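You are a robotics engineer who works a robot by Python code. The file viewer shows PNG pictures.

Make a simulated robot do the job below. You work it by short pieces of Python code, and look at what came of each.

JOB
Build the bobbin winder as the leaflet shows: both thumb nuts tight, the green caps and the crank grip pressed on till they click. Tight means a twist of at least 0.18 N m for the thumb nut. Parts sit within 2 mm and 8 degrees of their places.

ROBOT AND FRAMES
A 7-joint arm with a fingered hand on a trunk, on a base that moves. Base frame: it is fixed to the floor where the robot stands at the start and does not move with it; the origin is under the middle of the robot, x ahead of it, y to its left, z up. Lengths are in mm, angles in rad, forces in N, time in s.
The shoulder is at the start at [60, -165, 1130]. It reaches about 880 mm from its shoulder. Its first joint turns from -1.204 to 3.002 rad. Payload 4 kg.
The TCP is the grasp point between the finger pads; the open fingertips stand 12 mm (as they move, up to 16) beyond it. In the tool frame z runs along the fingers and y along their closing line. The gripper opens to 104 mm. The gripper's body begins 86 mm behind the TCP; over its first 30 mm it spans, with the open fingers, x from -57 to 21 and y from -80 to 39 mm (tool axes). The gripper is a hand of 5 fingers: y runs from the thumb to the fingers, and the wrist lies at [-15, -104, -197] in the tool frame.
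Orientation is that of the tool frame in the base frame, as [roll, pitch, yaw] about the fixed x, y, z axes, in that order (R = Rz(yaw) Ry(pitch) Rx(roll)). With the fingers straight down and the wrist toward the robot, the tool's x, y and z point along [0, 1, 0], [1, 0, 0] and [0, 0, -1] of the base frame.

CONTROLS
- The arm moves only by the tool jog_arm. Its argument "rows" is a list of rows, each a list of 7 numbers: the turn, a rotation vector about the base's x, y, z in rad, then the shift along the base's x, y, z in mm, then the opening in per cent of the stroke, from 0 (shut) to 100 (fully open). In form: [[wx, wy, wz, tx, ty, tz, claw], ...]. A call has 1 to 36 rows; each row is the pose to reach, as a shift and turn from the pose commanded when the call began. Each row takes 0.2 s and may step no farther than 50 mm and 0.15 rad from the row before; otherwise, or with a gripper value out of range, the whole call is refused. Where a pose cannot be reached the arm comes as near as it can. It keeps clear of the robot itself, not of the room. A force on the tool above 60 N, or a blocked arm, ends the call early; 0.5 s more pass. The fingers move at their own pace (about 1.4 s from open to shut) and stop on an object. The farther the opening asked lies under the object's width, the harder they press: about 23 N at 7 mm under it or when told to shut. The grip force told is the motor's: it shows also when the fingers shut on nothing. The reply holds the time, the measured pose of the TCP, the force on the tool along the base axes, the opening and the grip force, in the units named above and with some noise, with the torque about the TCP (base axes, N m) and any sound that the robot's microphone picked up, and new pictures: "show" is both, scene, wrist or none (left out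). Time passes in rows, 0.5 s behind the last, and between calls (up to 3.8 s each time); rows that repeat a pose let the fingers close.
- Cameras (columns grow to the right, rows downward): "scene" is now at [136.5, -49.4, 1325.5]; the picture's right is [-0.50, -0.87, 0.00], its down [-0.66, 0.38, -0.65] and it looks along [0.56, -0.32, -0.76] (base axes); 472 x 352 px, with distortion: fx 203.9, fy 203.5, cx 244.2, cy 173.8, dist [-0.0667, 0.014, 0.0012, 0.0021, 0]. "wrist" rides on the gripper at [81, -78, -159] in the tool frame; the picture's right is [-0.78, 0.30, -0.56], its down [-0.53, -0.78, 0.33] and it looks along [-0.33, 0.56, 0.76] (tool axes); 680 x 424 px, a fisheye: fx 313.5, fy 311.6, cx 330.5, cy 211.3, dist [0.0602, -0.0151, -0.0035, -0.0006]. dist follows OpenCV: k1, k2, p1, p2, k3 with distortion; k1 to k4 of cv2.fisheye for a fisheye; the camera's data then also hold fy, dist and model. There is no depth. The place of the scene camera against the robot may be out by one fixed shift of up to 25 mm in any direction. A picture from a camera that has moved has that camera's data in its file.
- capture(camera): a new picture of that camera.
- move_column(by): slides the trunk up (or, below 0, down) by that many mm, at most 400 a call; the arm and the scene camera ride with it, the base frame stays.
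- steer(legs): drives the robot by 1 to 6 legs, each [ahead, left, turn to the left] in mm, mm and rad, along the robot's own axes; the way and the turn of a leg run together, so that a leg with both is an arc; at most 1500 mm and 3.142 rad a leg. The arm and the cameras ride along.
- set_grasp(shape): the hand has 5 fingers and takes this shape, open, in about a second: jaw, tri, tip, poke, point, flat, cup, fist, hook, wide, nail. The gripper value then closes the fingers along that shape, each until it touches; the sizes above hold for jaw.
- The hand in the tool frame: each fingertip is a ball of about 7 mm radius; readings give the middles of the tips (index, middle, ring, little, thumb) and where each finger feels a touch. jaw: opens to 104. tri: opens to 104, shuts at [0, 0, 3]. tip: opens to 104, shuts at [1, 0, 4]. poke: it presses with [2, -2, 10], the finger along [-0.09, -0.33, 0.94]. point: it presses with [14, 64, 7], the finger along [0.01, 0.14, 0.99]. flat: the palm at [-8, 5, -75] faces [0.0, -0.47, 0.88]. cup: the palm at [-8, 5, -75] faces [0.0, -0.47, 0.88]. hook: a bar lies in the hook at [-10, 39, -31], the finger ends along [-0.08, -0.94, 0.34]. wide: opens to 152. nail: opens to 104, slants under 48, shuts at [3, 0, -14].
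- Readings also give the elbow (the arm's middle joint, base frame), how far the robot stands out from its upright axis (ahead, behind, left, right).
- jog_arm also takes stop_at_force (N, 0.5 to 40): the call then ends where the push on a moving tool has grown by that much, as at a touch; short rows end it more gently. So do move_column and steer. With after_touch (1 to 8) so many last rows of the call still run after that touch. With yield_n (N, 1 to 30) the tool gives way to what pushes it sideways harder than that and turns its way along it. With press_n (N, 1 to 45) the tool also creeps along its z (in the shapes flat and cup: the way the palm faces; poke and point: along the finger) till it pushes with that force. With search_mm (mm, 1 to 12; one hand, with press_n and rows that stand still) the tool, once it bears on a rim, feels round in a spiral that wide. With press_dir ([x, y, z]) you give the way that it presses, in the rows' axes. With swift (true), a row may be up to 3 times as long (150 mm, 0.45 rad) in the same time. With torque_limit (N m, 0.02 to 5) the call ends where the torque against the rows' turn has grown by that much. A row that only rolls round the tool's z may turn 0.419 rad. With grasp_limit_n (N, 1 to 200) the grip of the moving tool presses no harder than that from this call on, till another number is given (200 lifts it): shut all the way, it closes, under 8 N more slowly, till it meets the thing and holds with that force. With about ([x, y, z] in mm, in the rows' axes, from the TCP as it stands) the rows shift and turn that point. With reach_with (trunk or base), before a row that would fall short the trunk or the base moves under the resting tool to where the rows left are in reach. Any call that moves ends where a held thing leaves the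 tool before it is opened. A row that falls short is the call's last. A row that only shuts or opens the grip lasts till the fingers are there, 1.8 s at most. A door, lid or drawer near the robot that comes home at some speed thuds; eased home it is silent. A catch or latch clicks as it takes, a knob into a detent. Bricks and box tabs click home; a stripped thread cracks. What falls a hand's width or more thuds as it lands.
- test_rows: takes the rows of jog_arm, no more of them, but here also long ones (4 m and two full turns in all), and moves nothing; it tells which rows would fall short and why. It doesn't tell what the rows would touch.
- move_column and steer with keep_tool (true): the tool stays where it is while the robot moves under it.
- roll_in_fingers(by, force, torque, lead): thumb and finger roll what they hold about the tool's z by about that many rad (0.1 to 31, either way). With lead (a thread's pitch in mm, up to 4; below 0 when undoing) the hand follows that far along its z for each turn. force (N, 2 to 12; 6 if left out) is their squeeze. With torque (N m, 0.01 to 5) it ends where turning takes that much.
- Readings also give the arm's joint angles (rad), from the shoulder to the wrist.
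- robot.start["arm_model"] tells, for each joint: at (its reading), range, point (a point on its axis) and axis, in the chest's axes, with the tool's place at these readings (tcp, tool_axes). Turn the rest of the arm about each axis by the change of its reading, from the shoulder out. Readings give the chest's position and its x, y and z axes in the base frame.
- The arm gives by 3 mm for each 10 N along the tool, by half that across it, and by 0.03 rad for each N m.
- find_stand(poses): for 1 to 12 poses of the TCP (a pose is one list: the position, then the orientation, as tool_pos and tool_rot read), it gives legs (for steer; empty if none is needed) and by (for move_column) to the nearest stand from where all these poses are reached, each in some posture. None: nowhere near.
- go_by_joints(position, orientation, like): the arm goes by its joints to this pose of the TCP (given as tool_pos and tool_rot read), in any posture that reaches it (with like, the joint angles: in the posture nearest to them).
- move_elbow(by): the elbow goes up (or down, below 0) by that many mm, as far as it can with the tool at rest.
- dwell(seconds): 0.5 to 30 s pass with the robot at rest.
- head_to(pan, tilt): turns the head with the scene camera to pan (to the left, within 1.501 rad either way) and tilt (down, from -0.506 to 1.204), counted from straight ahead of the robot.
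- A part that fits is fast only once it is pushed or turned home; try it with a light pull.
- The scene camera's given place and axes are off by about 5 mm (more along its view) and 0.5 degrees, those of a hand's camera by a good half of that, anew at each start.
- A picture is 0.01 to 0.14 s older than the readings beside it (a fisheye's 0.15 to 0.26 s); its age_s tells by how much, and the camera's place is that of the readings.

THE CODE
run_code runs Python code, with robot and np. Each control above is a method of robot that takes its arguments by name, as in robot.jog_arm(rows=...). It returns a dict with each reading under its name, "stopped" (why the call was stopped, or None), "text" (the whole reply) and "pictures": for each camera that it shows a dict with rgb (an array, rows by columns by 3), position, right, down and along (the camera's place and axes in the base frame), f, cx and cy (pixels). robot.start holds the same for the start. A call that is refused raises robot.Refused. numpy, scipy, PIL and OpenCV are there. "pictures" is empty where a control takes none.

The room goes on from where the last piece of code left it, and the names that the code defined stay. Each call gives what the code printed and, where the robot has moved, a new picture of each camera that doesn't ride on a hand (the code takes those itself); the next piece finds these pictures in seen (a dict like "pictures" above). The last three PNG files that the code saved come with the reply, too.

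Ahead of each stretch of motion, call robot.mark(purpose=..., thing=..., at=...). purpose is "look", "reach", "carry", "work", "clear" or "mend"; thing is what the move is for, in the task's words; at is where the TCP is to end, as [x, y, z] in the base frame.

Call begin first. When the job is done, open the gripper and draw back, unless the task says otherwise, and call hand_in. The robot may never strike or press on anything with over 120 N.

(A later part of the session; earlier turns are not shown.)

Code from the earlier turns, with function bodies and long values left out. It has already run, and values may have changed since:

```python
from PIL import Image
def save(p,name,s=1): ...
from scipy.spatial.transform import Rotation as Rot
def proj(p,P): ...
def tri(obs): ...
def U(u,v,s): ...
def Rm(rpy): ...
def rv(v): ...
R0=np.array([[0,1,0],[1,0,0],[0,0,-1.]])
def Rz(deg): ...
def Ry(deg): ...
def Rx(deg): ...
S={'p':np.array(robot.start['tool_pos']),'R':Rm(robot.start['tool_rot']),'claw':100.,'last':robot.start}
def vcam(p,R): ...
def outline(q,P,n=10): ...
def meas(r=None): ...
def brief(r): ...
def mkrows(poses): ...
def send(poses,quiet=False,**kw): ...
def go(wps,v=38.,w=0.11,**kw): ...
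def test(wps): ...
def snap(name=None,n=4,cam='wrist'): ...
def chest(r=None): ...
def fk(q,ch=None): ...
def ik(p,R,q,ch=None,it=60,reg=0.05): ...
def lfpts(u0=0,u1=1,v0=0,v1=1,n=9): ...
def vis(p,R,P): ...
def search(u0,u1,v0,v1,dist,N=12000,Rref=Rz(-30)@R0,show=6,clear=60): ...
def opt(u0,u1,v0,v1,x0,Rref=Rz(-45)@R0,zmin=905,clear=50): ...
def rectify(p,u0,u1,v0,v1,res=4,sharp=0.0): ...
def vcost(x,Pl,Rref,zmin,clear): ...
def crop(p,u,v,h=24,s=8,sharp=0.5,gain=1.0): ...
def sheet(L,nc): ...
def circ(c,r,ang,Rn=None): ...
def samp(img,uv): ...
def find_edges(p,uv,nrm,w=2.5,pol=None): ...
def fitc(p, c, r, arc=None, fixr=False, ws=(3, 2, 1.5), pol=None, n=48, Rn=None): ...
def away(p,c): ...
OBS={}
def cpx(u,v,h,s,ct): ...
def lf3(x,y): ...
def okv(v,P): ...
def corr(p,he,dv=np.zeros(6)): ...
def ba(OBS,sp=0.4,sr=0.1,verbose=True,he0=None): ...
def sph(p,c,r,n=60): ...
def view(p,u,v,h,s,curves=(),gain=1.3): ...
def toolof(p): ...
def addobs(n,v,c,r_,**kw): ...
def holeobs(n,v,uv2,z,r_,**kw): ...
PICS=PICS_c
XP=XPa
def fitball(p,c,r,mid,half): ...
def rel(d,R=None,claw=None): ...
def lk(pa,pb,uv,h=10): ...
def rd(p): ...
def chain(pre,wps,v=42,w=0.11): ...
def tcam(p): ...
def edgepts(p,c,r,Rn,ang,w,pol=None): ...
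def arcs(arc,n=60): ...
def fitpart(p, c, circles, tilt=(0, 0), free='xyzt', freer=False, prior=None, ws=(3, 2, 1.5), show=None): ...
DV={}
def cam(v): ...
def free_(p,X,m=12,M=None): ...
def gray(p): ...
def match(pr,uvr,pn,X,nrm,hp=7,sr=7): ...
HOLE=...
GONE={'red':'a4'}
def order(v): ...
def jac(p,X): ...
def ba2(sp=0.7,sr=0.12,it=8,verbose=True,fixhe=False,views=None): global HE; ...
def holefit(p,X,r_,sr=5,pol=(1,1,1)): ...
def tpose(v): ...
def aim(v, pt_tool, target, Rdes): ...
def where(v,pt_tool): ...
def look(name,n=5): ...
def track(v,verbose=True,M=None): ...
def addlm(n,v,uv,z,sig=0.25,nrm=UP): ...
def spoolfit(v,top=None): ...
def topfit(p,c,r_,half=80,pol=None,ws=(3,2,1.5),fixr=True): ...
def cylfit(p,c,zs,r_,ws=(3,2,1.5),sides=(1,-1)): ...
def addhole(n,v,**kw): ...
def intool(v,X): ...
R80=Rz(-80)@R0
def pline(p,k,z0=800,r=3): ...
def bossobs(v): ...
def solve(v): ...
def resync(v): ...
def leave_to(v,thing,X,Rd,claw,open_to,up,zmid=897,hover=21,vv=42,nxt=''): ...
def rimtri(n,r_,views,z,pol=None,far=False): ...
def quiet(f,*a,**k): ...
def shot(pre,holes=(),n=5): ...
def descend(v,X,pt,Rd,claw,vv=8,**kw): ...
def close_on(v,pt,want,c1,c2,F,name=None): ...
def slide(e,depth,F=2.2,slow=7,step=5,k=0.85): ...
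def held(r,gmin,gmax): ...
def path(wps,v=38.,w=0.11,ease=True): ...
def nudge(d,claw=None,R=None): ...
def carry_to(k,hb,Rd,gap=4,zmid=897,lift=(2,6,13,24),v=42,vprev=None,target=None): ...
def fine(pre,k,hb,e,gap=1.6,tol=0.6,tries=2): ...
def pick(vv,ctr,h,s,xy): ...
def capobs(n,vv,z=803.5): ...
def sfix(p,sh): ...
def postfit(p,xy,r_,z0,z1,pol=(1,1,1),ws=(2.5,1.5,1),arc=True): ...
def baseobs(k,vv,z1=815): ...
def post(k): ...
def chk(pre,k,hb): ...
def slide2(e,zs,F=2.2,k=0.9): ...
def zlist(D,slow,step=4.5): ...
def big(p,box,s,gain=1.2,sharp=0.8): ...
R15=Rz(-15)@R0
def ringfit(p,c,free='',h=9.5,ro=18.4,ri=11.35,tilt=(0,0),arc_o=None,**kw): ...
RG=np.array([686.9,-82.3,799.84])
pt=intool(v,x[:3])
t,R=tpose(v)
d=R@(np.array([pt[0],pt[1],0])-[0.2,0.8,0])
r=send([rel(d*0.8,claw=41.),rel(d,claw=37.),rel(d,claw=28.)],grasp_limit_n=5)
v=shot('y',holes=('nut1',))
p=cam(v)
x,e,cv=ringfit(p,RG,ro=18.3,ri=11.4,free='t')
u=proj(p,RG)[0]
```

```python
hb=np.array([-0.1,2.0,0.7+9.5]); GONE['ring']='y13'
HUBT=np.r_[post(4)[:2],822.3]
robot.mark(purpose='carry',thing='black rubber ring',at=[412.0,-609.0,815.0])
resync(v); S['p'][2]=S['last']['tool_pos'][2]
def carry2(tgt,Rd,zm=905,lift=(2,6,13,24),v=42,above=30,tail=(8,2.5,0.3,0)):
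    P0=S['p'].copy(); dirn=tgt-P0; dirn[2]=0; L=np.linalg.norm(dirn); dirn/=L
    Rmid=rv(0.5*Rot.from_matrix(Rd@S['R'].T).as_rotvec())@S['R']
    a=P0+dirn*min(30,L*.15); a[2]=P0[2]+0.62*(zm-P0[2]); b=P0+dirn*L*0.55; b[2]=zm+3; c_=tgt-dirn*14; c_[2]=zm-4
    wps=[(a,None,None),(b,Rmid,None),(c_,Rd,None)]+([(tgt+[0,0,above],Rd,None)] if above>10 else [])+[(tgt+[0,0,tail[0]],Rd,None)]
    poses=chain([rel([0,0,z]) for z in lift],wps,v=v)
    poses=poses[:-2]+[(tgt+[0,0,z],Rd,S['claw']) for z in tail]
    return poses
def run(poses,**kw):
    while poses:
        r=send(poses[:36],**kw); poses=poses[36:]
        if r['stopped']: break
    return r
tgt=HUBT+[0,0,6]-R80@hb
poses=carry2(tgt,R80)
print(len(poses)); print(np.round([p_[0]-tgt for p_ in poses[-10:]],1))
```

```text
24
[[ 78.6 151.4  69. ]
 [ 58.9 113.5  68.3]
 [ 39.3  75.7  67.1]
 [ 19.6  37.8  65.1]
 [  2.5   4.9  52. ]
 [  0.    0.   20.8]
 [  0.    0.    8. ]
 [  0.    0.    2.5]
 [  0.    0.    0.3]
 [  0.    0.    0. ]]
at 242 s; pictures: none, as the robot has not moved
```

```python
r=run(poses); print(r['fingertips'],r.get('touch'))
v,e=chk('z',4,hb)
p=cam(v); c0=where(v,hb-[0,0,9.5]); u=proj(p,c0)[0]
x,e_,cv=ringfit(p,c0,ro=18.3,ri=11.4,free='')
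print(x,e_,intool(v,x[:3]))
ang=np.linspace(0,6.28,50)
cvh=[(proj(p,circ(HUBT,11,ang)),'red')]
Image.fromarray(np.hstack([view(p,u[0],u[1],55,7,[],gain=2.0),view(p,u[0],u[1],55,7,cv+cvh,gain=2.0)])).save('c.png')
```

```text
t=247.1 pos=[ 409.8 -608.4  837.6] cmd-err=[-1.69 -0.18 -0.9 ] rotErr=[0.03 0.01 0.03] F=[0.0, 0.2, -0.2] T=[0.01, 0.01, -0.02] gap=31.3 gf=4.6 stop=None | touch: [[5.9, 17.9, 4.1], [-5.9, 19.4, 3.5], -, -, [-0.6, -16.1, 3.1]] | joints allow a turn about the tool's z of: [2.094, -1.047]
[[8.6, 23.0, 5.5], [-9.0, 22.8, 3.5], [-24.8, -4.6, -64.5], [-36.9, -5.8, -68.5], [1.4, -22.1, 3.2]] [[5.9, 17.9, 4.1], [-5.9, 19.4, 3.5], None, None, [-0.6, -16.1, 3.1]]
z11 part-post [ -1.88   0.38 -19.19] n 14
[ 410.18 -610.05  836.27    0.      0.     18.3    18.3    11.4    11.4 ] 0.2048197907682786 [0.13 2.18 0.7 ]
at 247 s; pictures: scene, c.png
```

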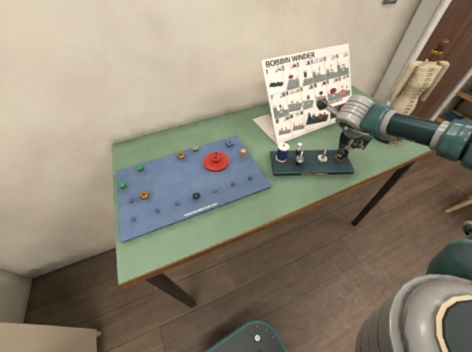

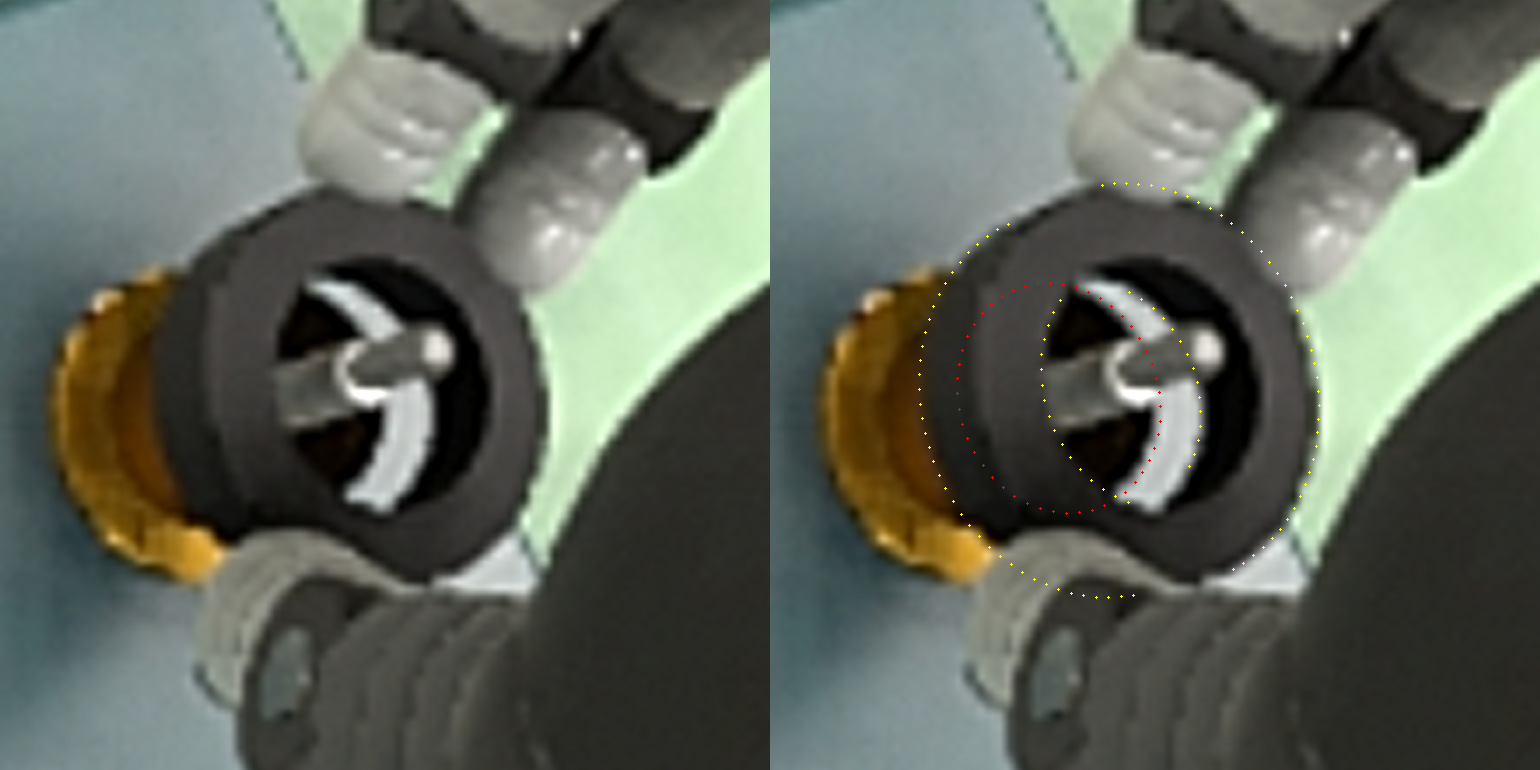

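```python
hb=intool(v,x[:3])+[0,0,9.5]
e=where(v,hb)-HUBT; print(e)
nudge([-e[0],-e[1],-(e[2]-1.8)])
v,e=chk('z',4,hb)
p=cam(v); c0=where(v,hb-[0,0,9.5]); u=proj(p,c0)[0]
x,e_,cv=ringfit(p,c0,ro=18.3,ri=11.4,free='')
print(x,e_,intool(v,x[:3]),x[:3]-HUBT)
a=away(p,HUBT)
xh,eh,cvh=fitpart(p,[*HUBT[:2],805.],[(0,16,[(a+120,a+240)],None)],free='')
print('flange',xh,eh)
cvh=[(proj(p,circ(HUBT,11,ang)),'red')]+cvh
Image.fromarray(np.hstack([view(p,u[0],u[1],55,7,[],gain=2.0),view(p,u[0],u[1],55,7,cv+cvh,gain=2.0)])).save('c.png')
```

```text
[-1.59  0.18  4.47]
z12 part-post [ -0.35  -0.79 -20.84] n 14
[ 412.03 -611.28  834.57    0.      0.     18.3    18.3    11.4    11.4 ] 0.23269401389718597 [0.65 2.47 0.7 ] [ 0.29 -1.07 12.27]
flange [ 411.58 -610.43  805.      0.      0.     16.  ] 0.3111830174104646
at 248 s; pictures: scene, c.png
```

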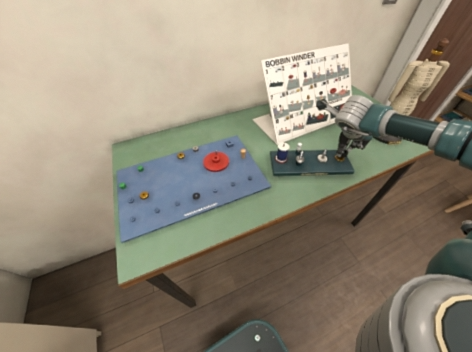

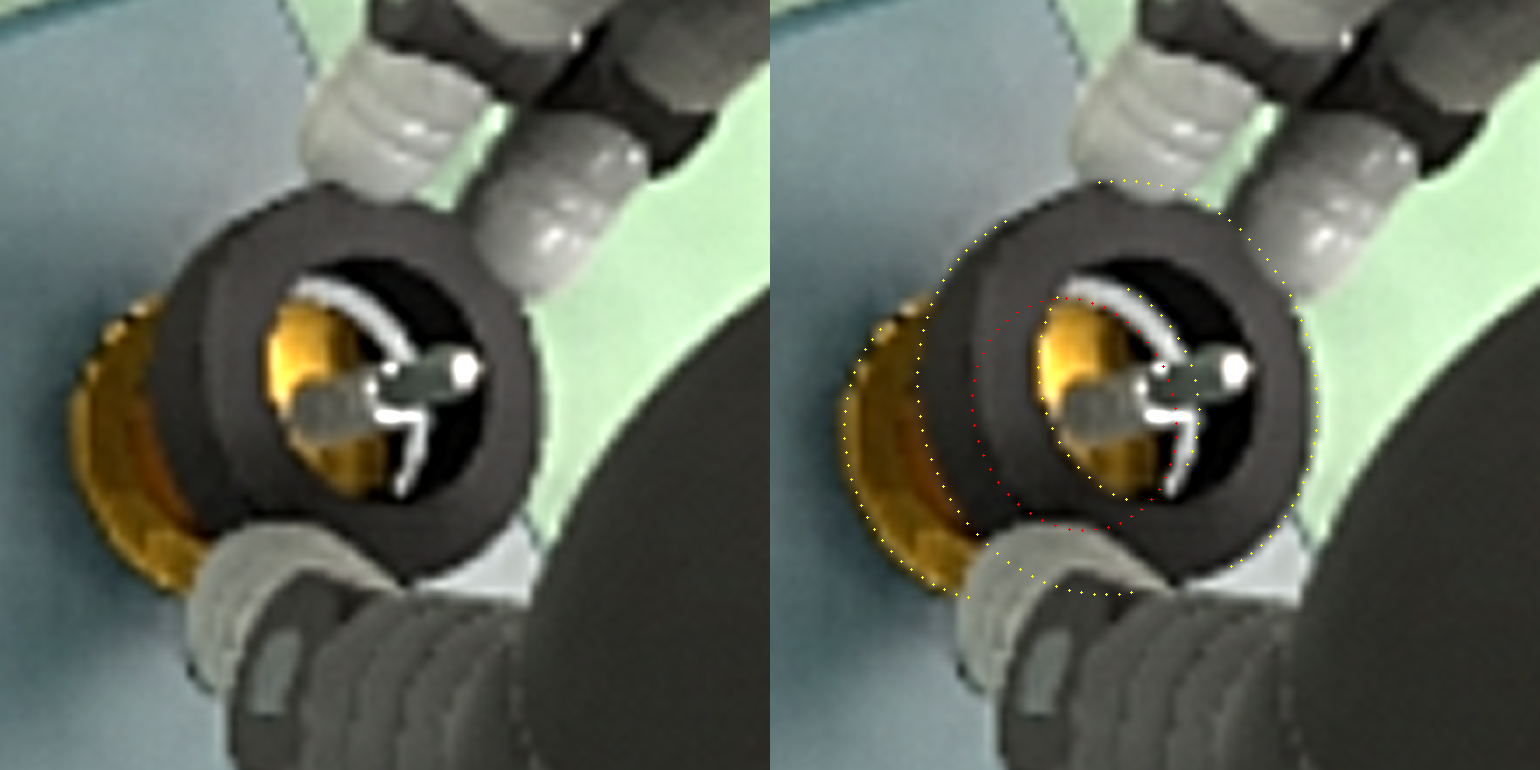

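```python
hb=intool(v,x[:3])+[0,0,9.5]
e=np.r_[x[:2]-(HUBT[:2]+[-0.1,-0.1]),0]
robot.mark(purpose='carry',thing='black rubber ring',at=[412.0,-608.0,815.0])
zs=[-0.3,-1.2,-2.2,-3.2,-4.5,-6,-8.5,-12,-15.5,-18,-19.5,-20.5,-21.3]
r=slide2(e,zs,F=2.2,k=0.9); print(r.get('touch'))
v,e=chk('z',4,hb)
p=cam(v); c0=where(v,hb-[0,0,9.5]); u=proj(p,c0)[0]
x,e_,cv=ringfit(p,c0,ro=18.3,ri=11.4,free='')
print(x,e_,intool(v,x[:3]),x[:3]-HUBT)
cvh=[(proj(p,circ(HUBT,11,ang)),'red')]
Image.fromarray(np.hstack([view(p,u[0],u[1],55,7,[],gain=2.0),view(p,u[0],u[1],55,7,cv+cvh,gain=2.0)])).save('c.png')
```

```text
t=249.3 pos=[ 411.3 -607.8  833. ] cmd-err=[0. 0. 0.] rotErr=[0. 0. 0.] F=[-0.7, -0.1, 1.2] T=[-0.01, -0.03, 0.02] gap=32.8 gf=4.1 stop=stopped in row 5: the force on the tool changed by as much as was asked; the commanded pose now lies on the row's line, as far along as the tool got | touch: [[5.8, 17.6, 3.9], [-6.6, 18.9, 3.1], -, -, [-0.6, -16.1, 2.1]] | joints allow a turn about the tool's z of: [2.094, -1.047] | stopped in row 5: the force on the tool changed by as much as was asked; the commanded pose now lies on the row's line, as far along as the tool got
[[8.2, 22.6, 3.8], [-9.0, 22.8, 3.5], [-24.8, -4.6, -64.5], [-36.9, -5.8, -68.5], [-0.3, -22.2, 2.1]]
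[[5.8, 17.6, 3.9], [-6.6, 18.9, 3.1], None, None, [-0.6, -16.1, 2.1]]
z13 part-post [  0.59   0.16 -23.55] n 12
[ 411.4  -609.93  831.88    0.      0.     18.3    18.3    11.4    11.4 ] 0.22789584454685952 [-0.3   2.13  0.7 ] [-0.34  0.28  9.58]
at 249 s; pictures: scene, c.png
```

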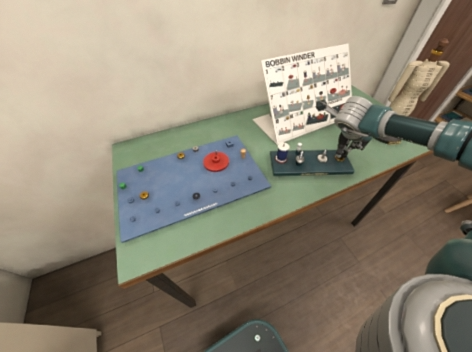

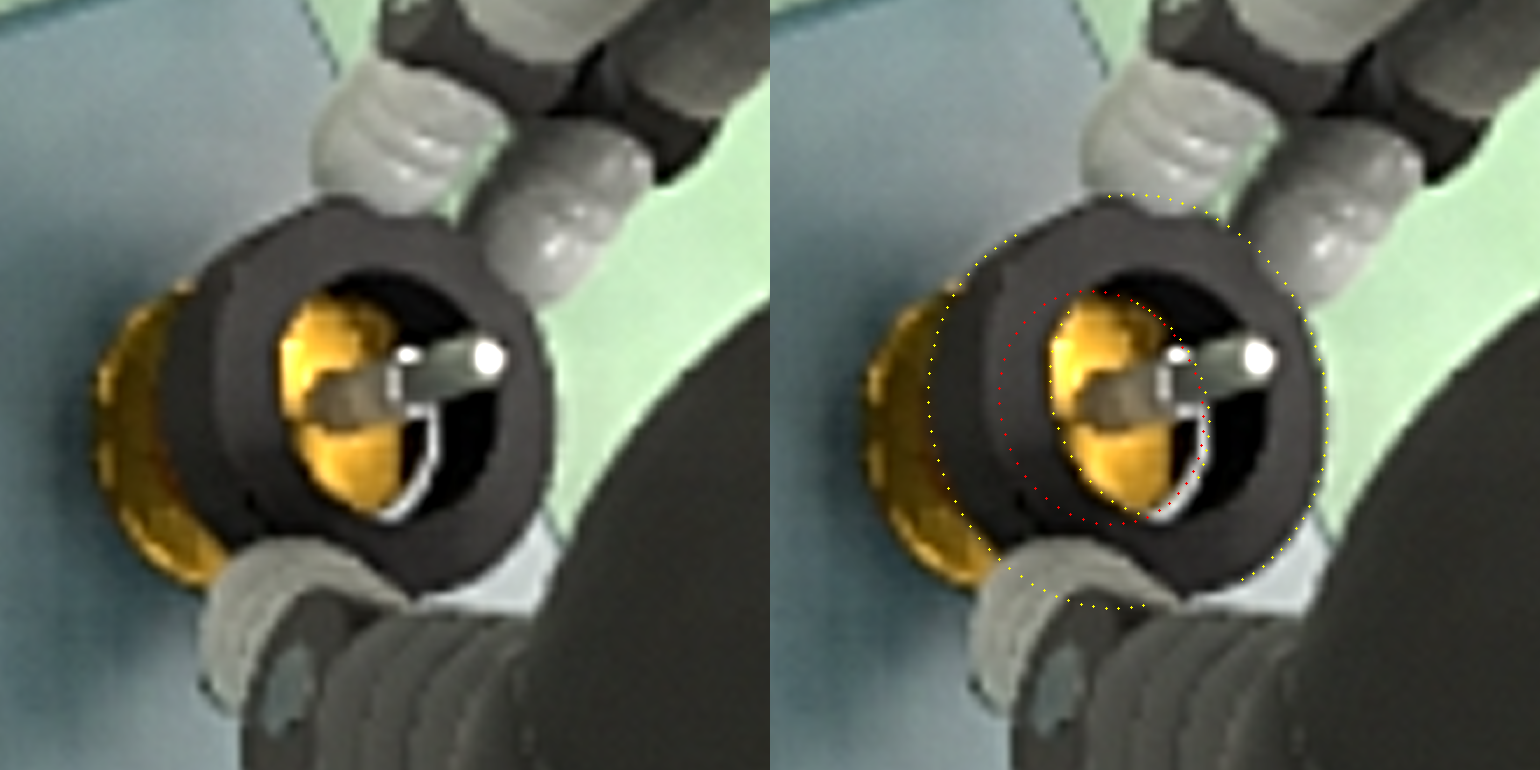

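```python
# brightness profile across the gap along the rim
c_in=np.r_[x[:2],822.3]
for a_ in range(-250,-30,15):
    rr=np.arange(8.5,13.6,0.25); P=c_in+np.c_[rr*np.cos(np.radians(a_)),rr*np.sin(np.radians(a_)),0*rr]
    uv=proj(p,P); b=samp(p['avg'][...,2].astype(np.float32),uv)
    print(a_,np.round(uv[10]-u+55,1)*7,round(float((b-np.minimum(b[0],b[-1])).clip(0).sum()*0.25),1), round(float(rr[b.argmax()]),2),int(b.max()))
print(away(p,c_in))
p2=cam('z12'); print(samp(p2['avg'][...,2].astype(np.float32),proj(p2,circ([411.7,-610.2,822.3],12.0,np.radians(np.arange(-250,-30,15.))))))
p2=cam('z11'); print(samp(p2['avg'][...,2].astype(np.float32),proj(p2,circ([411.7,-610.2,822.3],12.8,np.radians(np.arange(-250,-30,15.))))))
```

```text
-250 [315. 525.] 83.2 13.5 59
-235 [342.3 529.9] 56.7 13.5 55
-220 [368.9 526.4] 10.2 9.0 26
-205 [392.  515.2] 96.0 10.75 84
-190 [411.6 497. ] 131.0 11.0 87
-175 [426.3 473.9] 156.5 10.75 84
-160 [434.  446.6] 158.5 11.0 93
-145 [435.4 417.2] 219.0 10.5 79
-130 [430.5 387.8] 11.4 13.5 39
-115 [419.3 360.5] 33.0 10.75 63
-100 [402.5 336. ] 7.4 8.5 13
-85 [381.5 316.4] 21.5 10.75 11
-70 [357.  303.1] 0.9 8.5 6
-55 [331.1 296.8] 10.4 13.5 35
-40 [304.5 298.2] 12.4 9.25 39
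-126.41306261443825
[[ 55.57]
 [ 63.11]
 [ 30.89]
 [ 17.05]
 [ 13.6 ]
 [ 77.9 ]
 [ 88.2 ]
 [112.15]
 [ 32.42]
 [ 88.23]
 [ 89.68]
 [ 91.3 ]
 [ 90.08]
 [ 80.16]
 [ 32.28]]
[[ 13.17]
 [ 43.62]
 [ 10.24]
 [ 11.6 ]
 [100.1 ]
 [ 95.69]
 [ 98.53]
 [ 98.58]
 [ 37.56]
 [ 67.43]
 [ 98.87]
 [ 94.93]
 [ 34.29]
 [ 33.5 ]
 [ 32.13]]
at 249 s; pictures: none, as the robot has not moved
```

```python
S['p'][2]=S['last']['tool_pos'][2]
zs=[0.3,0,-1.0,-2.0,-3.2,-5,-8,-12,-15,-16.5,-17.5,-18.3]
r=send([rel([0.9,0.05,z]) for z in zs],stop_at_force=2.2); print(r['fingertips'],r.get('touch'))
def ringshow():
    global v,e,p,x,u
    v,e=chk('z',4,hb)
    p=cam(v); c0=where(v,hb-[0,0,9.5]); u=proj(p,c0)[0]
    x,e_,cv=ringfit(p,c0,ro=18.3,ri=11.4,free='')
    print(x,e_,intool(v,x[:3]),x[:3]-HUBT)
    cvh=[(proj(p,circ(HUBT,11,ang)),'red')]
    Image.fromarray(np.hstack([view(p,u[0],u[1],55,7,[],gain=2.0),view(p,u[0],u[1],55,7,cv+cvh,gain=2.0)])).save('c.png')
ringshow()
```

```text
t=250.8 pos=[ 413.3 -608.5  833.2] cmd-err=[0. 0. 0.] rotErr=[0. 0. 0.] F=[-0.1, -0.5, 2.7] T=[-0.01, -0.01, 0.0] gap=31.9 gf=4.8 stop=stopped in row 5: the force on the tool changed by as much as was asked; the commanded pose now lies on the row's line, as far along as the tool got | touch: [[4.4, 18.3, 3.5], [-6.4, 20.1, 4.0], -, -, [-0.1, -15.5, 3.4]] | joints allow a turn about the tool's z of: [2.094, -1.047] | stopped in row 5: the force on the tool changed by as much as was asked; the commanded pose now lies on the row's line, as far along as the tool got
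[[8.2, 22.6, 3.8], [-8.3, 22.8, 2.9], [-24.8, -4.6, -64.5], [-36.9, -5.8, -68.5], [-0.2, -22.5, 3.4]] [[4.4, 18.3, 3.5], [-6.4, 20.1, 4.0], None, None, [-0.1, -15.5, 3.4]]
z14 part-post [  1.65   0.23 -23.56] n 13
[ 412.25 -609.82  831.88    0.      0.     18.3    18.3    11.4    11.4 ] 0.36503056611987283 [-0.51  2.05  0.7 ] [0.51 0.39 9.58]
at 251 s; pictures: scene, c.png
```

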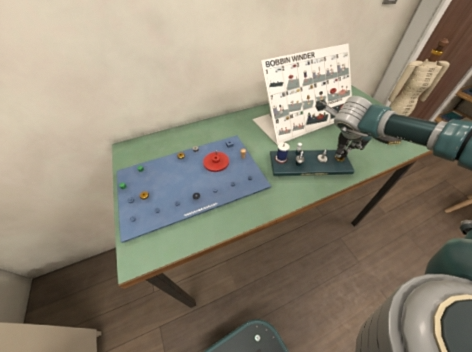

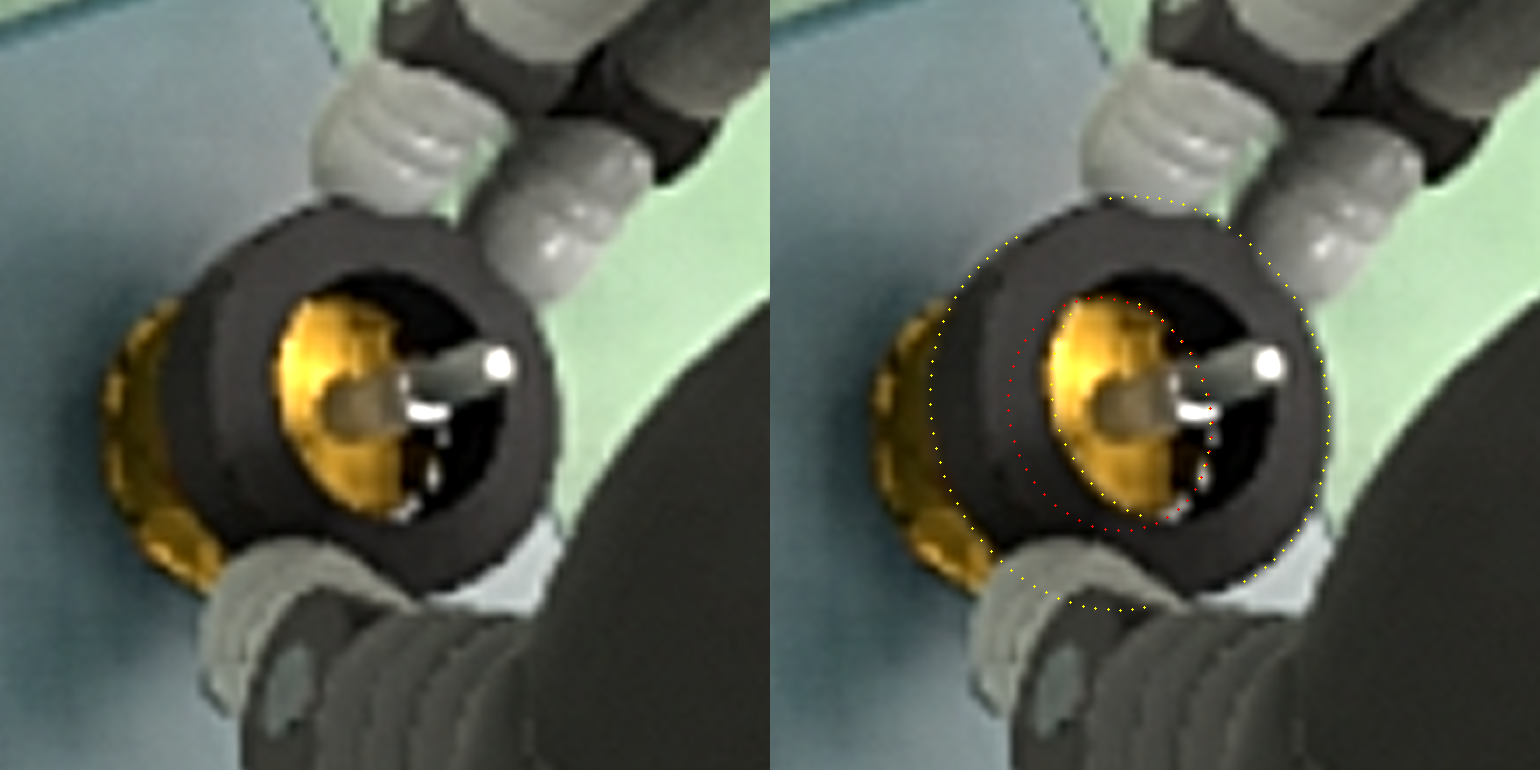

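```python
def ringfit2(p,c,free='t',h=9.5,**kw):
    a=away(p,c)
    C=[(0,18.2,[(a-75,a-5)],(1,1,1)),(-h,18.2,[(a+95,a+150)],(1,1,1)),(0,11.35,[(a+140,a+260)],(-1,-1,0)),(0,11.35,[(a-45,a+110)],(1,1,1)),(0,18.2,[(a+135,a+215)],(-1,-1,-1))]
    return fitpart(p,c,C,free=free,**kw)
L=[]
for n in ('y12','y13','z11','z12','z13','z14'):
    p=cam(n); c0=where(n,hb-[0,0,9.5]) if n[0]=='z' else RG
    x_,e_,cv=ringfit2(p,c0); u=proj(p,c0)[0]
    print(n,x_[:3]-HUBT,np.degrees(x_[3:5]),round(e_,2),intool(n,x_[:3]))
    L.append(view(p,u[0],u[1],40,6,cv,gain=2.6))
Image.fromarray(sheet(L,3)).save('c.png')
```

```text
y12 [274.84 527.92 -22.46] [-0.81 -1.36] 0.19 [-1.02 -1.2   0.06]
y13 [275.54 527.96 -22.46] [-1.28 -0.95] 0.2 [-0.01  2.33  0.71]
z11 [-1.59 -0.01 14.08] [ 0.62 -0.03] 0.18 [0.07 2.4  0.7 ]
z12 [ 0.23 -1.35 12.35] [ 1.6  -0.26] 0.23 [0.6  2.69 0.7 ]
z13 [-0.4   0.18  9.61] [-0.06 -0.5 ] 0.19 [-0.38  2.2   0.7 ]
z14 [0.61 0.26 9.58] [-0.98  1.42] 0.22 [-0.42  2.19  0.7 ]
at 251 s; pictures: c.png
```

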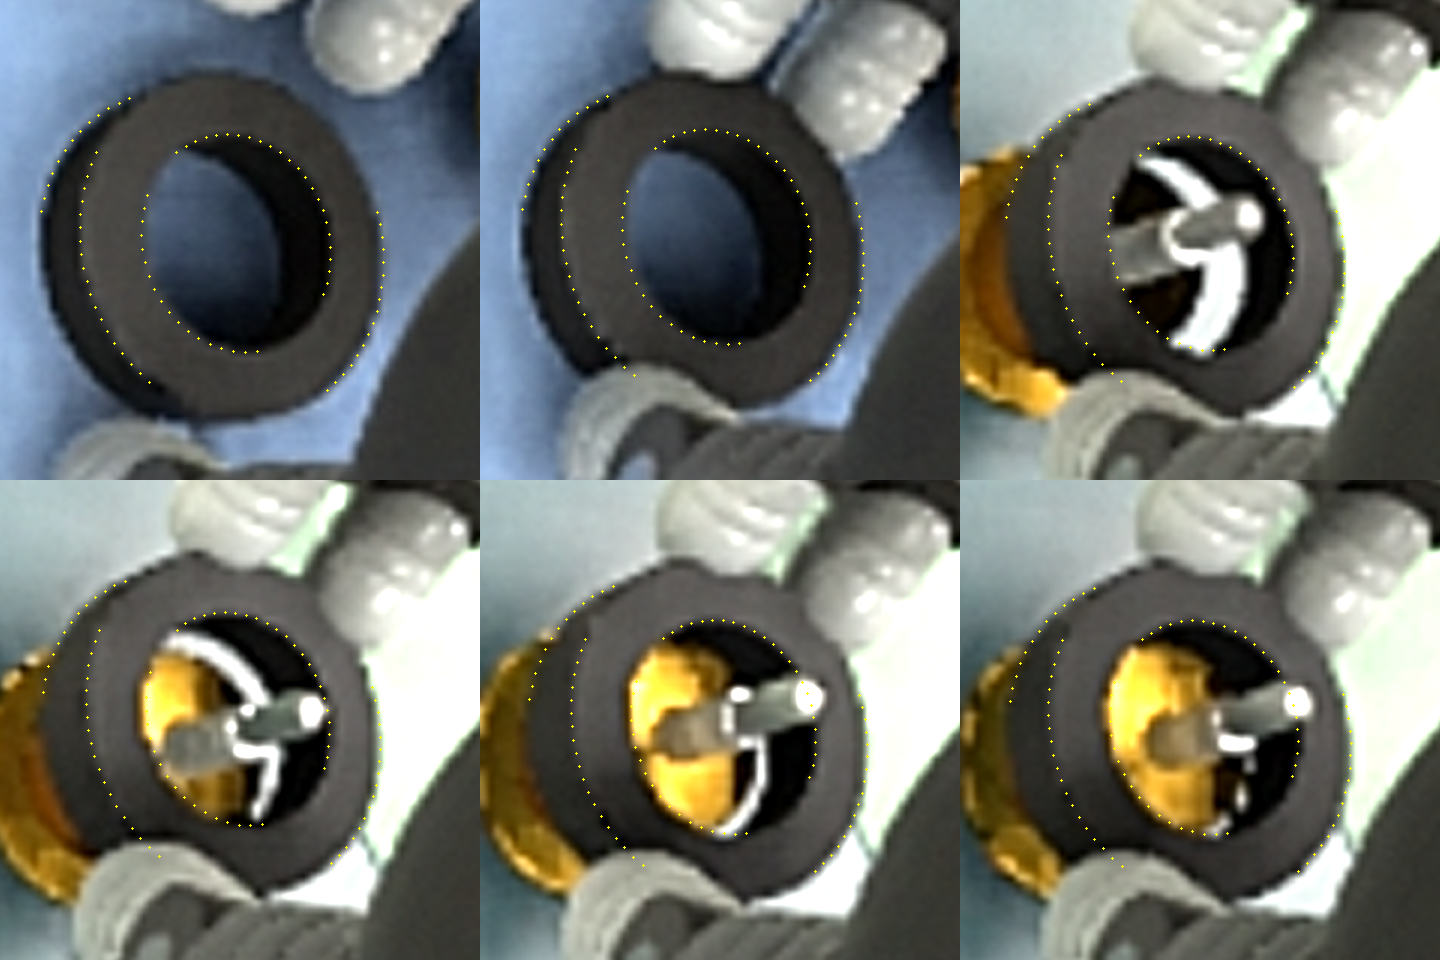

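```python
print(S['p'],S['last']['tool_pos'])
zs=[0.6,0.3,-0.7,-1.7,-3.0,-5,-8,-12,-15,-16.5,-17.5,-18.3]
r=send([rel([-0.3,-0.65,z]) for z in zs],stop_at_force=2.2); print(r['fingertips'],r.get('touch'))
ringshow()
x_,e_,cv=ringfit2(p,x[:3]); print(x_[:3]-HUBT,np.degrees(x_[3:5]),round(e_,2))
```

```text
[ 413.3 -608.5  833.2] [413.3, -608.5, 833.2]
t=253.4 pos=[ 412.7 -608.2  816. ] cmd-err=[-0.3   0.95  1.1 ] rotErr=[-0.11 -0.08 -0.  ] F=[-0.3, -0.9, 1.7] T=[-0.02, -0.01, 0.01] gap=31.8 gf=5.3 stop=None | touch: [[6.3, 18.9, 3.4], [-5.8, 19.0, 3.1], -, -, [0.1, -16.4, 2.7]] | joints allow a turn about the tool's z of: [2.094, -1.047]
[[8.2, 22.6, 3.8], [-8.4, 22.6, 4.0], [-24.8, -4.6, -64.5], [-36.9, -5.8, -68.5], [-0.2, -22.5, 3.4]] [[6.3, 18.9, 3.4], [-5.8, 19.0, 3.1], None, None, [0.1, -16.4, 2.7]]
z15 part-post [  1.47  -1.06 -40.89] n 6
[ 412.3  -610.69  814.57    0.      0.     18.3    18.3    11.4    11.4 ] 0.3165320261443578 [-0.2   1.72  0.7 ] [ 0.56 -0.48 -7.73]
[ 0.87 -1.36 -7.73] [3.04 2.6 ] 0.36
at 253 s; pictures: scene, c.png
```

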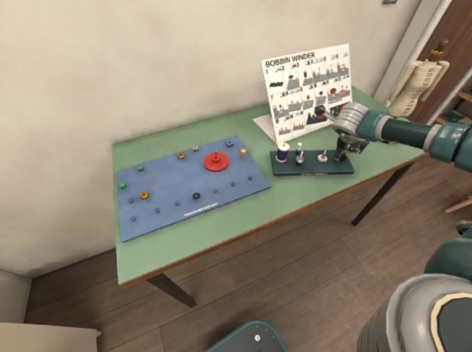

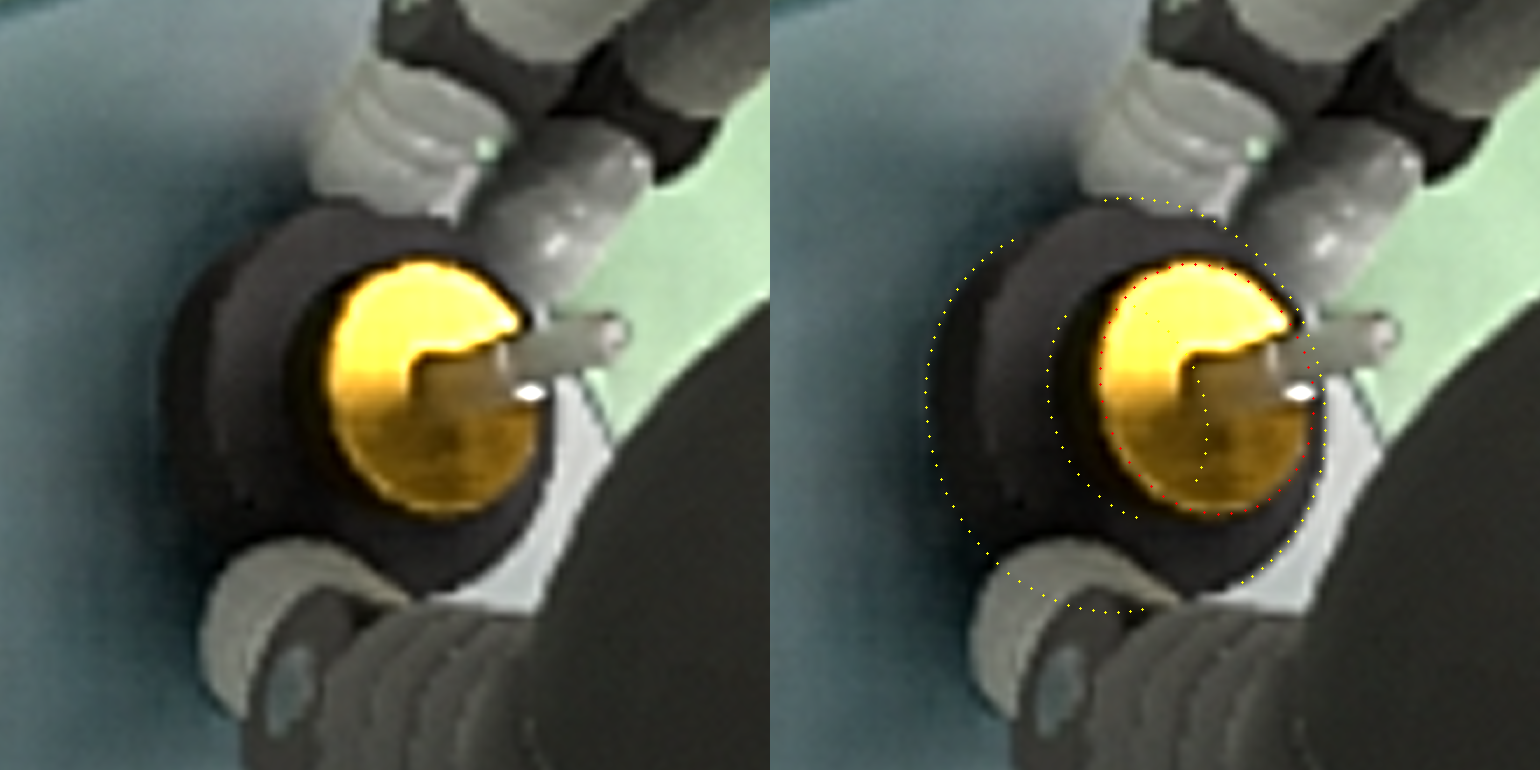

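```python
W=XP['whl']; names=[]
for n in PICS:
    if 'tv' not in PICS[n]: continue
    p=cam(n); d=np.linalg.norm(p['position']-W); uv=proj(p,W)[0]
    if 20<uv[0]<440 and 20<uv[1]<400 and d<300: names.append((n,round(d),uv.round()))
print(names)
for yaw in (0,10,20,30,45,60,75,-105,-120,-135,-150):
    t=robot.test_rows(rows=mkrows([(W+[0,0,60],Rz(yaw/2-40)@R0,50),(W+[0,0,0],Rz(yaw)@R0,50)]))['text'].split('\n')[0]; print('pick',yaw,t[:330])
for yaw in (15,0,-15,-140,-160,-175,-190):
    t=robot.test_rows(rows=mkrows([(post(3)+[0,0,25],Rz(yaw)@R0,50),(post(3)+[0,0,-20],Rz(yaw)@R0,50)]))['text'].split('\n')[0]; print('place',yaw,t[:330])
```

```text
[('m2', 295, array([148., 244.])), ('g1', 216, array([217., 123.])), ('g2', 197, array([229., 103.])), ('g3', 200, array([229., 104.])), ('i1', 246, array([288., 112.])), ('i11', 234, array([305.,  94.])), ('i12', 233, array([305.,  95.])), ('s11', 275, array([392., 194.])), ('s12', 274, array([393., 193.])), ('u11', 195, array([128., 145.])), ('u12', 179, array([128., 123.])), ('u13', 179, array([131., 121.]))]
pick 0 every row is in reach
pick 10 every row is in reach
pick 20 every row is in reach
pick 30 every row is in reach
pick 45 would fall short: row 2 (row 2: joint 7 at its end (1 is at the shoulder); short by 16.0 mm and 0.297 rad; another posture of the arm reaches the last pose; with reach_with the robot looks for a place from which the rows are in reach)
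pick 60 would fall short: row 2 (row 2: joint 7 at its end (1 is at the shoulder); short by 27.0 mm and 0.541 rad; another posture of the arm reaches the last pose; with reach_with the robot looks for a place from which the rows are in reach)
pick 75 would fall short: row 2 (row 2: joint 7 at its end (1 is at the shoulder); short by 36.0 mm and 0.82 rad; another posture of the arm reaches the last pose; with reach_with the robot looks for a place from which the rows are in reach)
pick -105 every row is in reach
pick -120 every row is in reach
pick -135 every row is in reach
pick -150 every row is in reach
place 15 every row is in reach
place 0 every row is in reach
place -15 every row is in reach
place -140 every row is in reach
place -160 every row is in reach
place -175 every row is in reach
place -190 every row is in reach
at 253 s; pictures: scene
```

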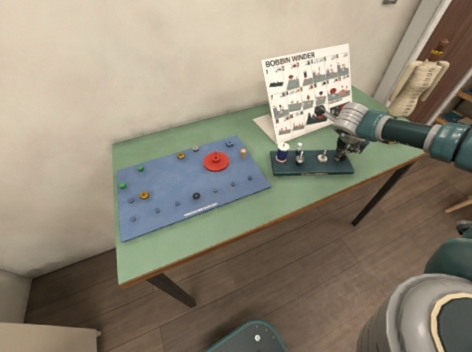

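```python
L=[]
for n in ('m2','g1','g2','i1','i11','u11','u12','w12'):
    p=cam(n); u=proj(p,W+[8,0,-5])[0].round(); print(n,u,p['position'].round())
    L.append(view(p,u[0],u[1],70,3,[],gain=1.5))
Image.fromarray(sheet(L,4)).save('c.png')
```

```text
m2 [149. 236.] [ 552. -222. 1101.]
g1 [210. 118.] [ 539. -124.  984.]
g2 [221.  98.] [ 540. -125.  960.]
i1 [280. 108.] [547. -68. 985.]
i11 [296.  90.] [546. -63. 962.]
u11 [123. 139.] [ 535. -186.  983.]
u12 [122. 117.] [ 533. -186.  963.]
w12 [428. 151.] [638.  56. 965.]
at 253 s; pictures: c.png
```

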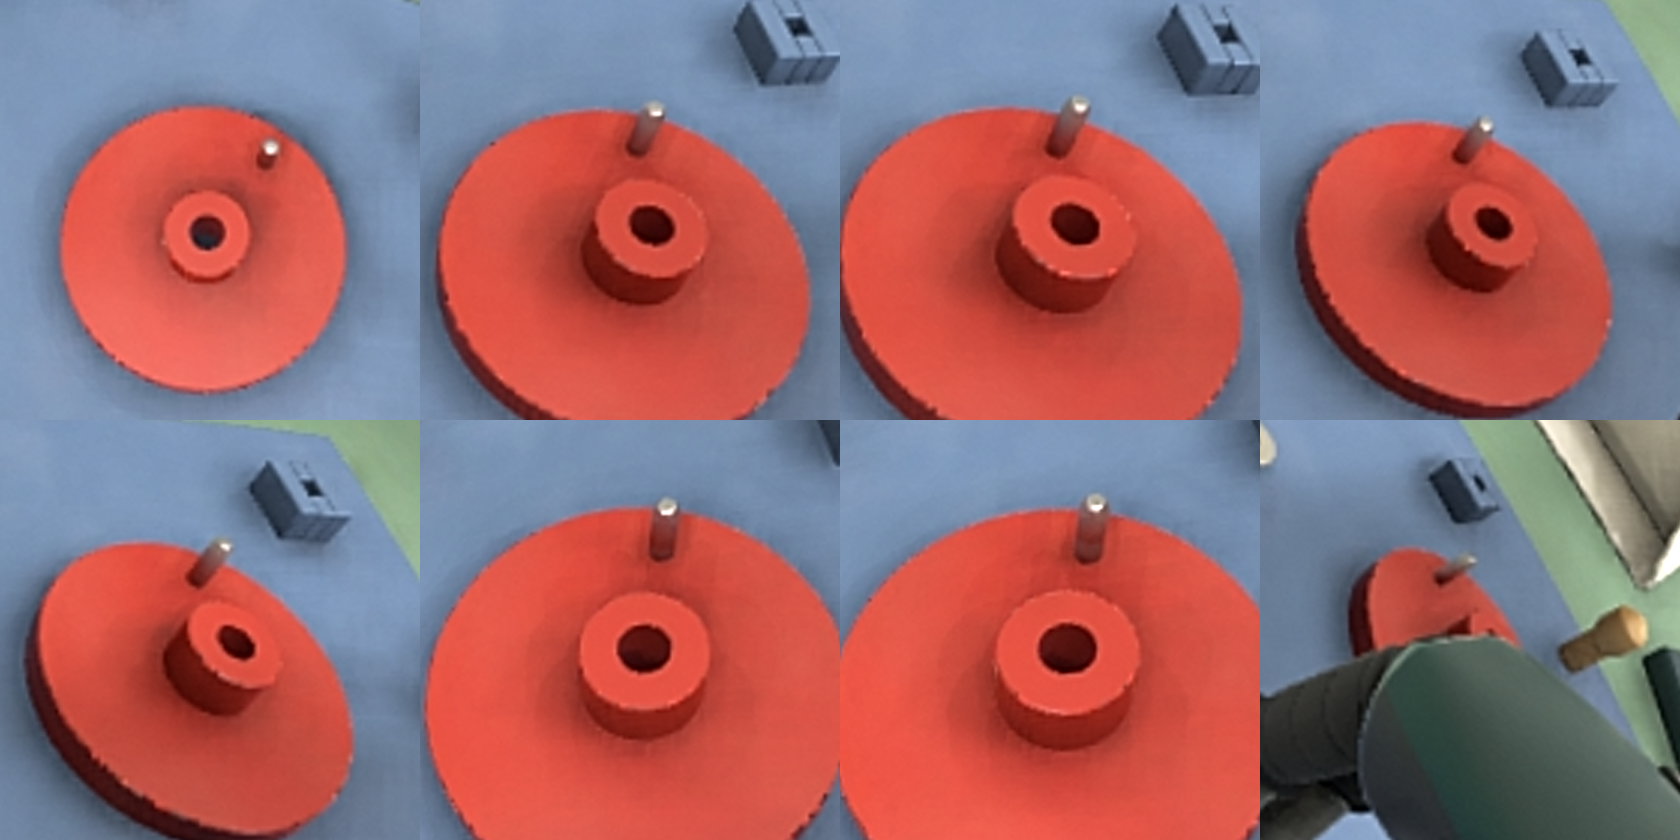

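```python
pts={'m2':(270,148),'g1':(653-420,107),'g2':(1079-840,104),'i1':(1485-1260,123),'i11':(225,544-420),'u11':(668-420,506-420),'u12':(1095-840,502-420),'w12':(1468-1260,560-420)}
obs=[]
for n,(a_,b_) in pts.items():
    p=cam(n); u=proj(p,W+[8,0,-5])[0].round(); obs.append((p,np.array([u[0]-70+(a_+.5)/3,u[1]-70+(b_+.5)/3])))
PIN,res=tri(obs); print(PIN,res,np.degrees(np.arctan2(*(PIN-W)[[1,0]])),np.hypot(*(PIN-W)[:2]))
def wheelfit(p,c,free='',hd=15.,th=9.,freer=False,Rd_=43.):
    a=away(p,c)
    C=[(0,5.3,[(a-180,a+180)],(1,0,0)),(0,12,[(a+110,a+250)],(-1,0,0)),(-hd,12,[(a+115,a+245)],(1,0,0)),(-hd,Rd_,[(a-70,a+70)],(-1,0,1)),(-hd,Rd_,[(a+130,a+230)],(-1,0,0)),(-hd-th,Rd_,[(a+125,a+235)],(-1,0,1))]
    return fitpart(p,c,C,free=free,freer=freer)
L=[]
for n in ('g1','i1','i11','u11'):
    p=cam(n); x_,e_,cv=wheelfit(p,W,freer=True); print(n,x_,round(e_,2)); u=proj(p,W+[0,0,-12])[0]; L.append(view(p,u[0],u[1],85,4,cv,gain=1.4))
Image.fromarray(sheet(L,2)).save('c.png')
```

```text
[ 653.66 -243.47  815.44] [0.65 0.64 0.16 0.24 0.45 0.4  0.23 0.82] -28.833349105270454 33.37270556590434
g1 [ 624.45 -227.41  814.51    0.      0.      5.25   13.24   12.17   45.23   44.89   44.32] 0.16
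i1 [ 624.42 -227.36  814.51    0.      0.      5.19   13.03   11.9    45.38   44.69   44.66] 0.13
i11 [ 624.46 -227.48  814.51    0.      0.      5.16   13.48   11.86   45.39   44.67   44.72] 0.16
u11 [ 624.53 -227.36  814.51    0.      0.      5.29   13.15   12.54   45.3    44.98   43.48] 0.19
at 253 s; pictures: c.png
```

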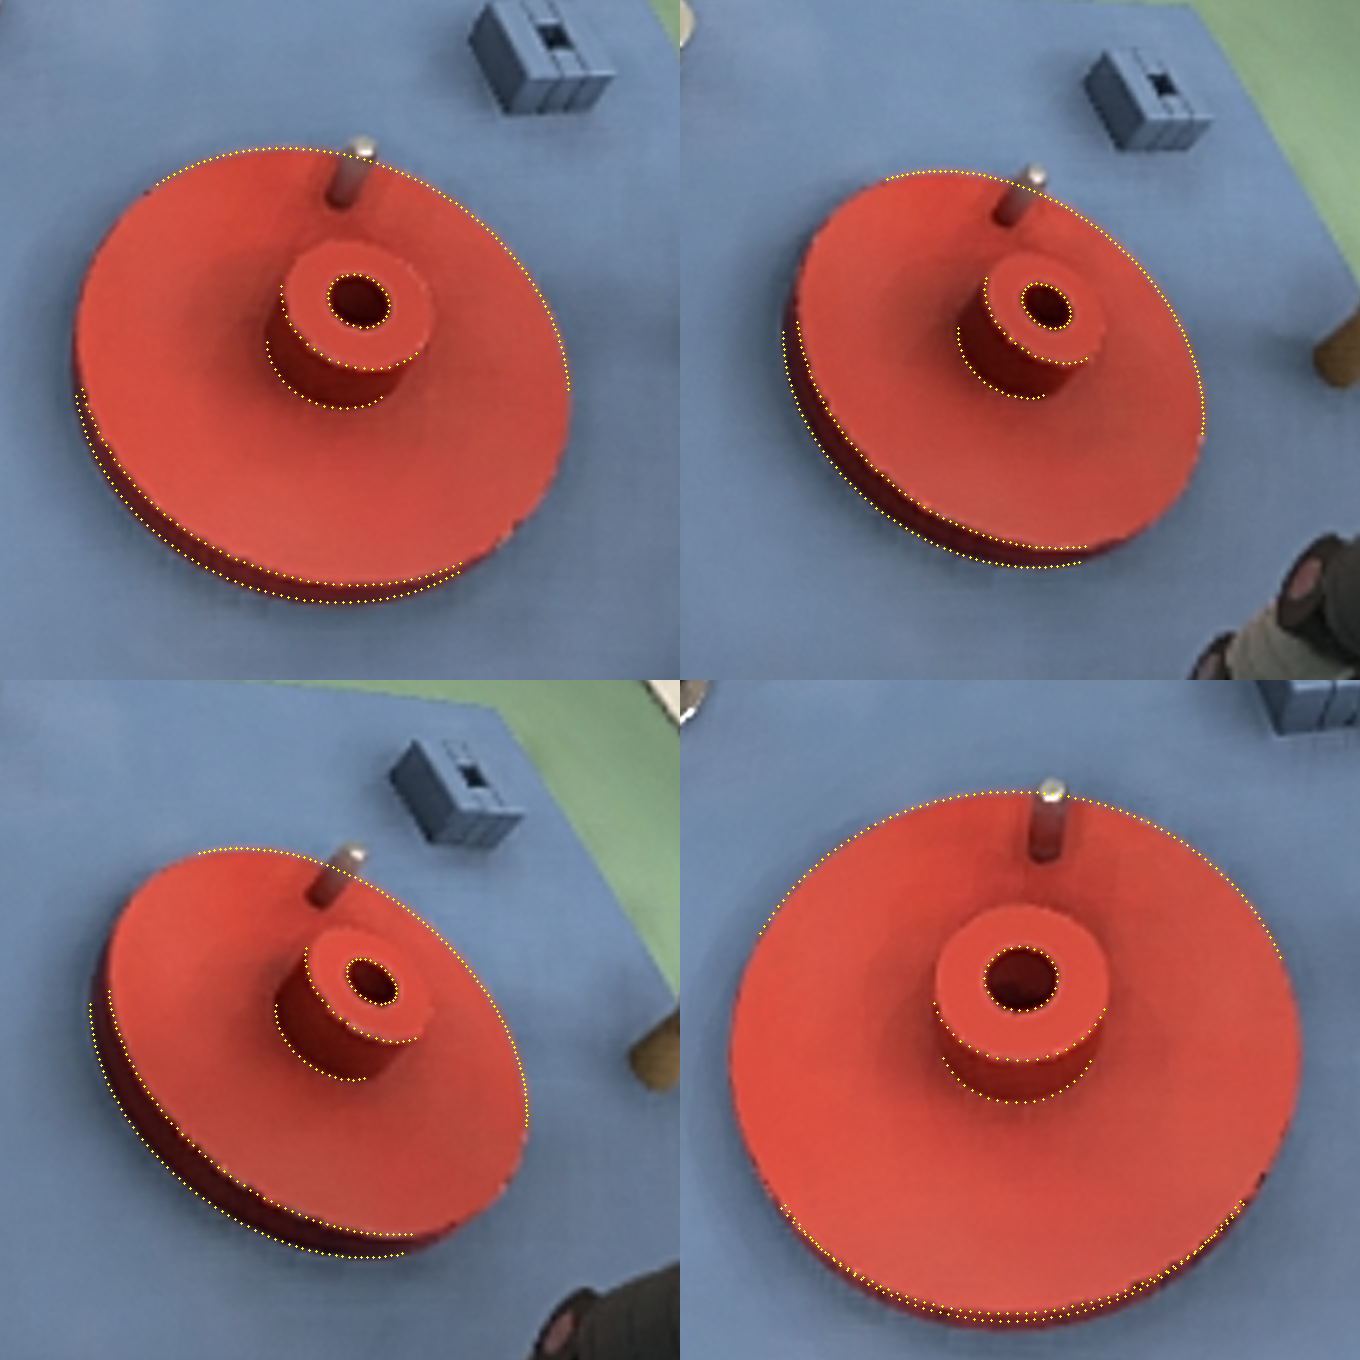

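```python
Rp20=Rz(20)@R0; Rw=Rz(20-178.7)@R0
print(robot.test_rows(rows=mkrows([(W+[0,0,60],Rz(-20)@R0,50),(W+[0,0,-2],Rp20,50),(W+[-15,-25,70],Rz(10)@R0,50),((W+post(3))/2*[1,1,0]+[0,0,915],Rz(-70)@R0,50),(post(3)+[0,0,50],Rw,50),(post(3)+[0,0,-20],Rw,50)]))['text'])
r=leave_to(v,'black rubber ring',W,Rp20,claw=40.,open_to=45.,up=46,zmid=905,hover=21,nxt='red wheel')
print(r['joint_angles'] if 'joint_angles' in r else [k for k in r], r.get('elbow'))
v=shot('A',holes=('whl',) if 'whl' in HOLE else ())
p=cam(v); x,e_,cv=wheelfit(p,W,hd=14.3,Rd_=45.); print(x,e_,intool(v,x[:3]))
save(PICS[v],'w.png',2)
```

```text
every row is in reach
fingertips at the last pose, as now bent (base frame): [[423.0, -569.0, 824.0], [417.0, -553.0, 824.0], [438.0, -528.0, 892.0], [434.0, -517.0, 898.0], [463.0, -545.0, 825.0]]
t=260.0 pos=[ 625.3 -227.5  834.3] cmd-err=[ 0.87 -0.12 -1.21] rotErr=[-0.2   0.39  0.18] F=[0.0, -0.5, -0.7] T=[0.05, 0.0, 0.02] gap=41.2 gf=0.0 stop=None | joints allow a turn about the tool's z of: [2.967, 0.0]
['stopped', 'text', 'time', 'tool_pos', 'tool_rot', 'force', 'torque', 'finger_gap', 'gripper_force', 'shape', 'fingertips', 'joint angles', 'elbow', "joints allow a turn about the tool's z of", 'trunk travel left (down, up)', 'robot x, y, heading', 'stands out', 'chest position', 'chest axes', 'head pan, tilt', 'pictures'] [260.9, -438.1, 1092.0]
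A11 n 5 ['whl'] tool [ 625.21 -228.05  834.15]
[ 624.2  -227.28  814.51    0.      0.      5.3    12.     12.     45.     45.     45.  ] 0.22256282658627263 [ 1.11 -0.53 19.65]
at 260 s; pictures: scene, w.png
```

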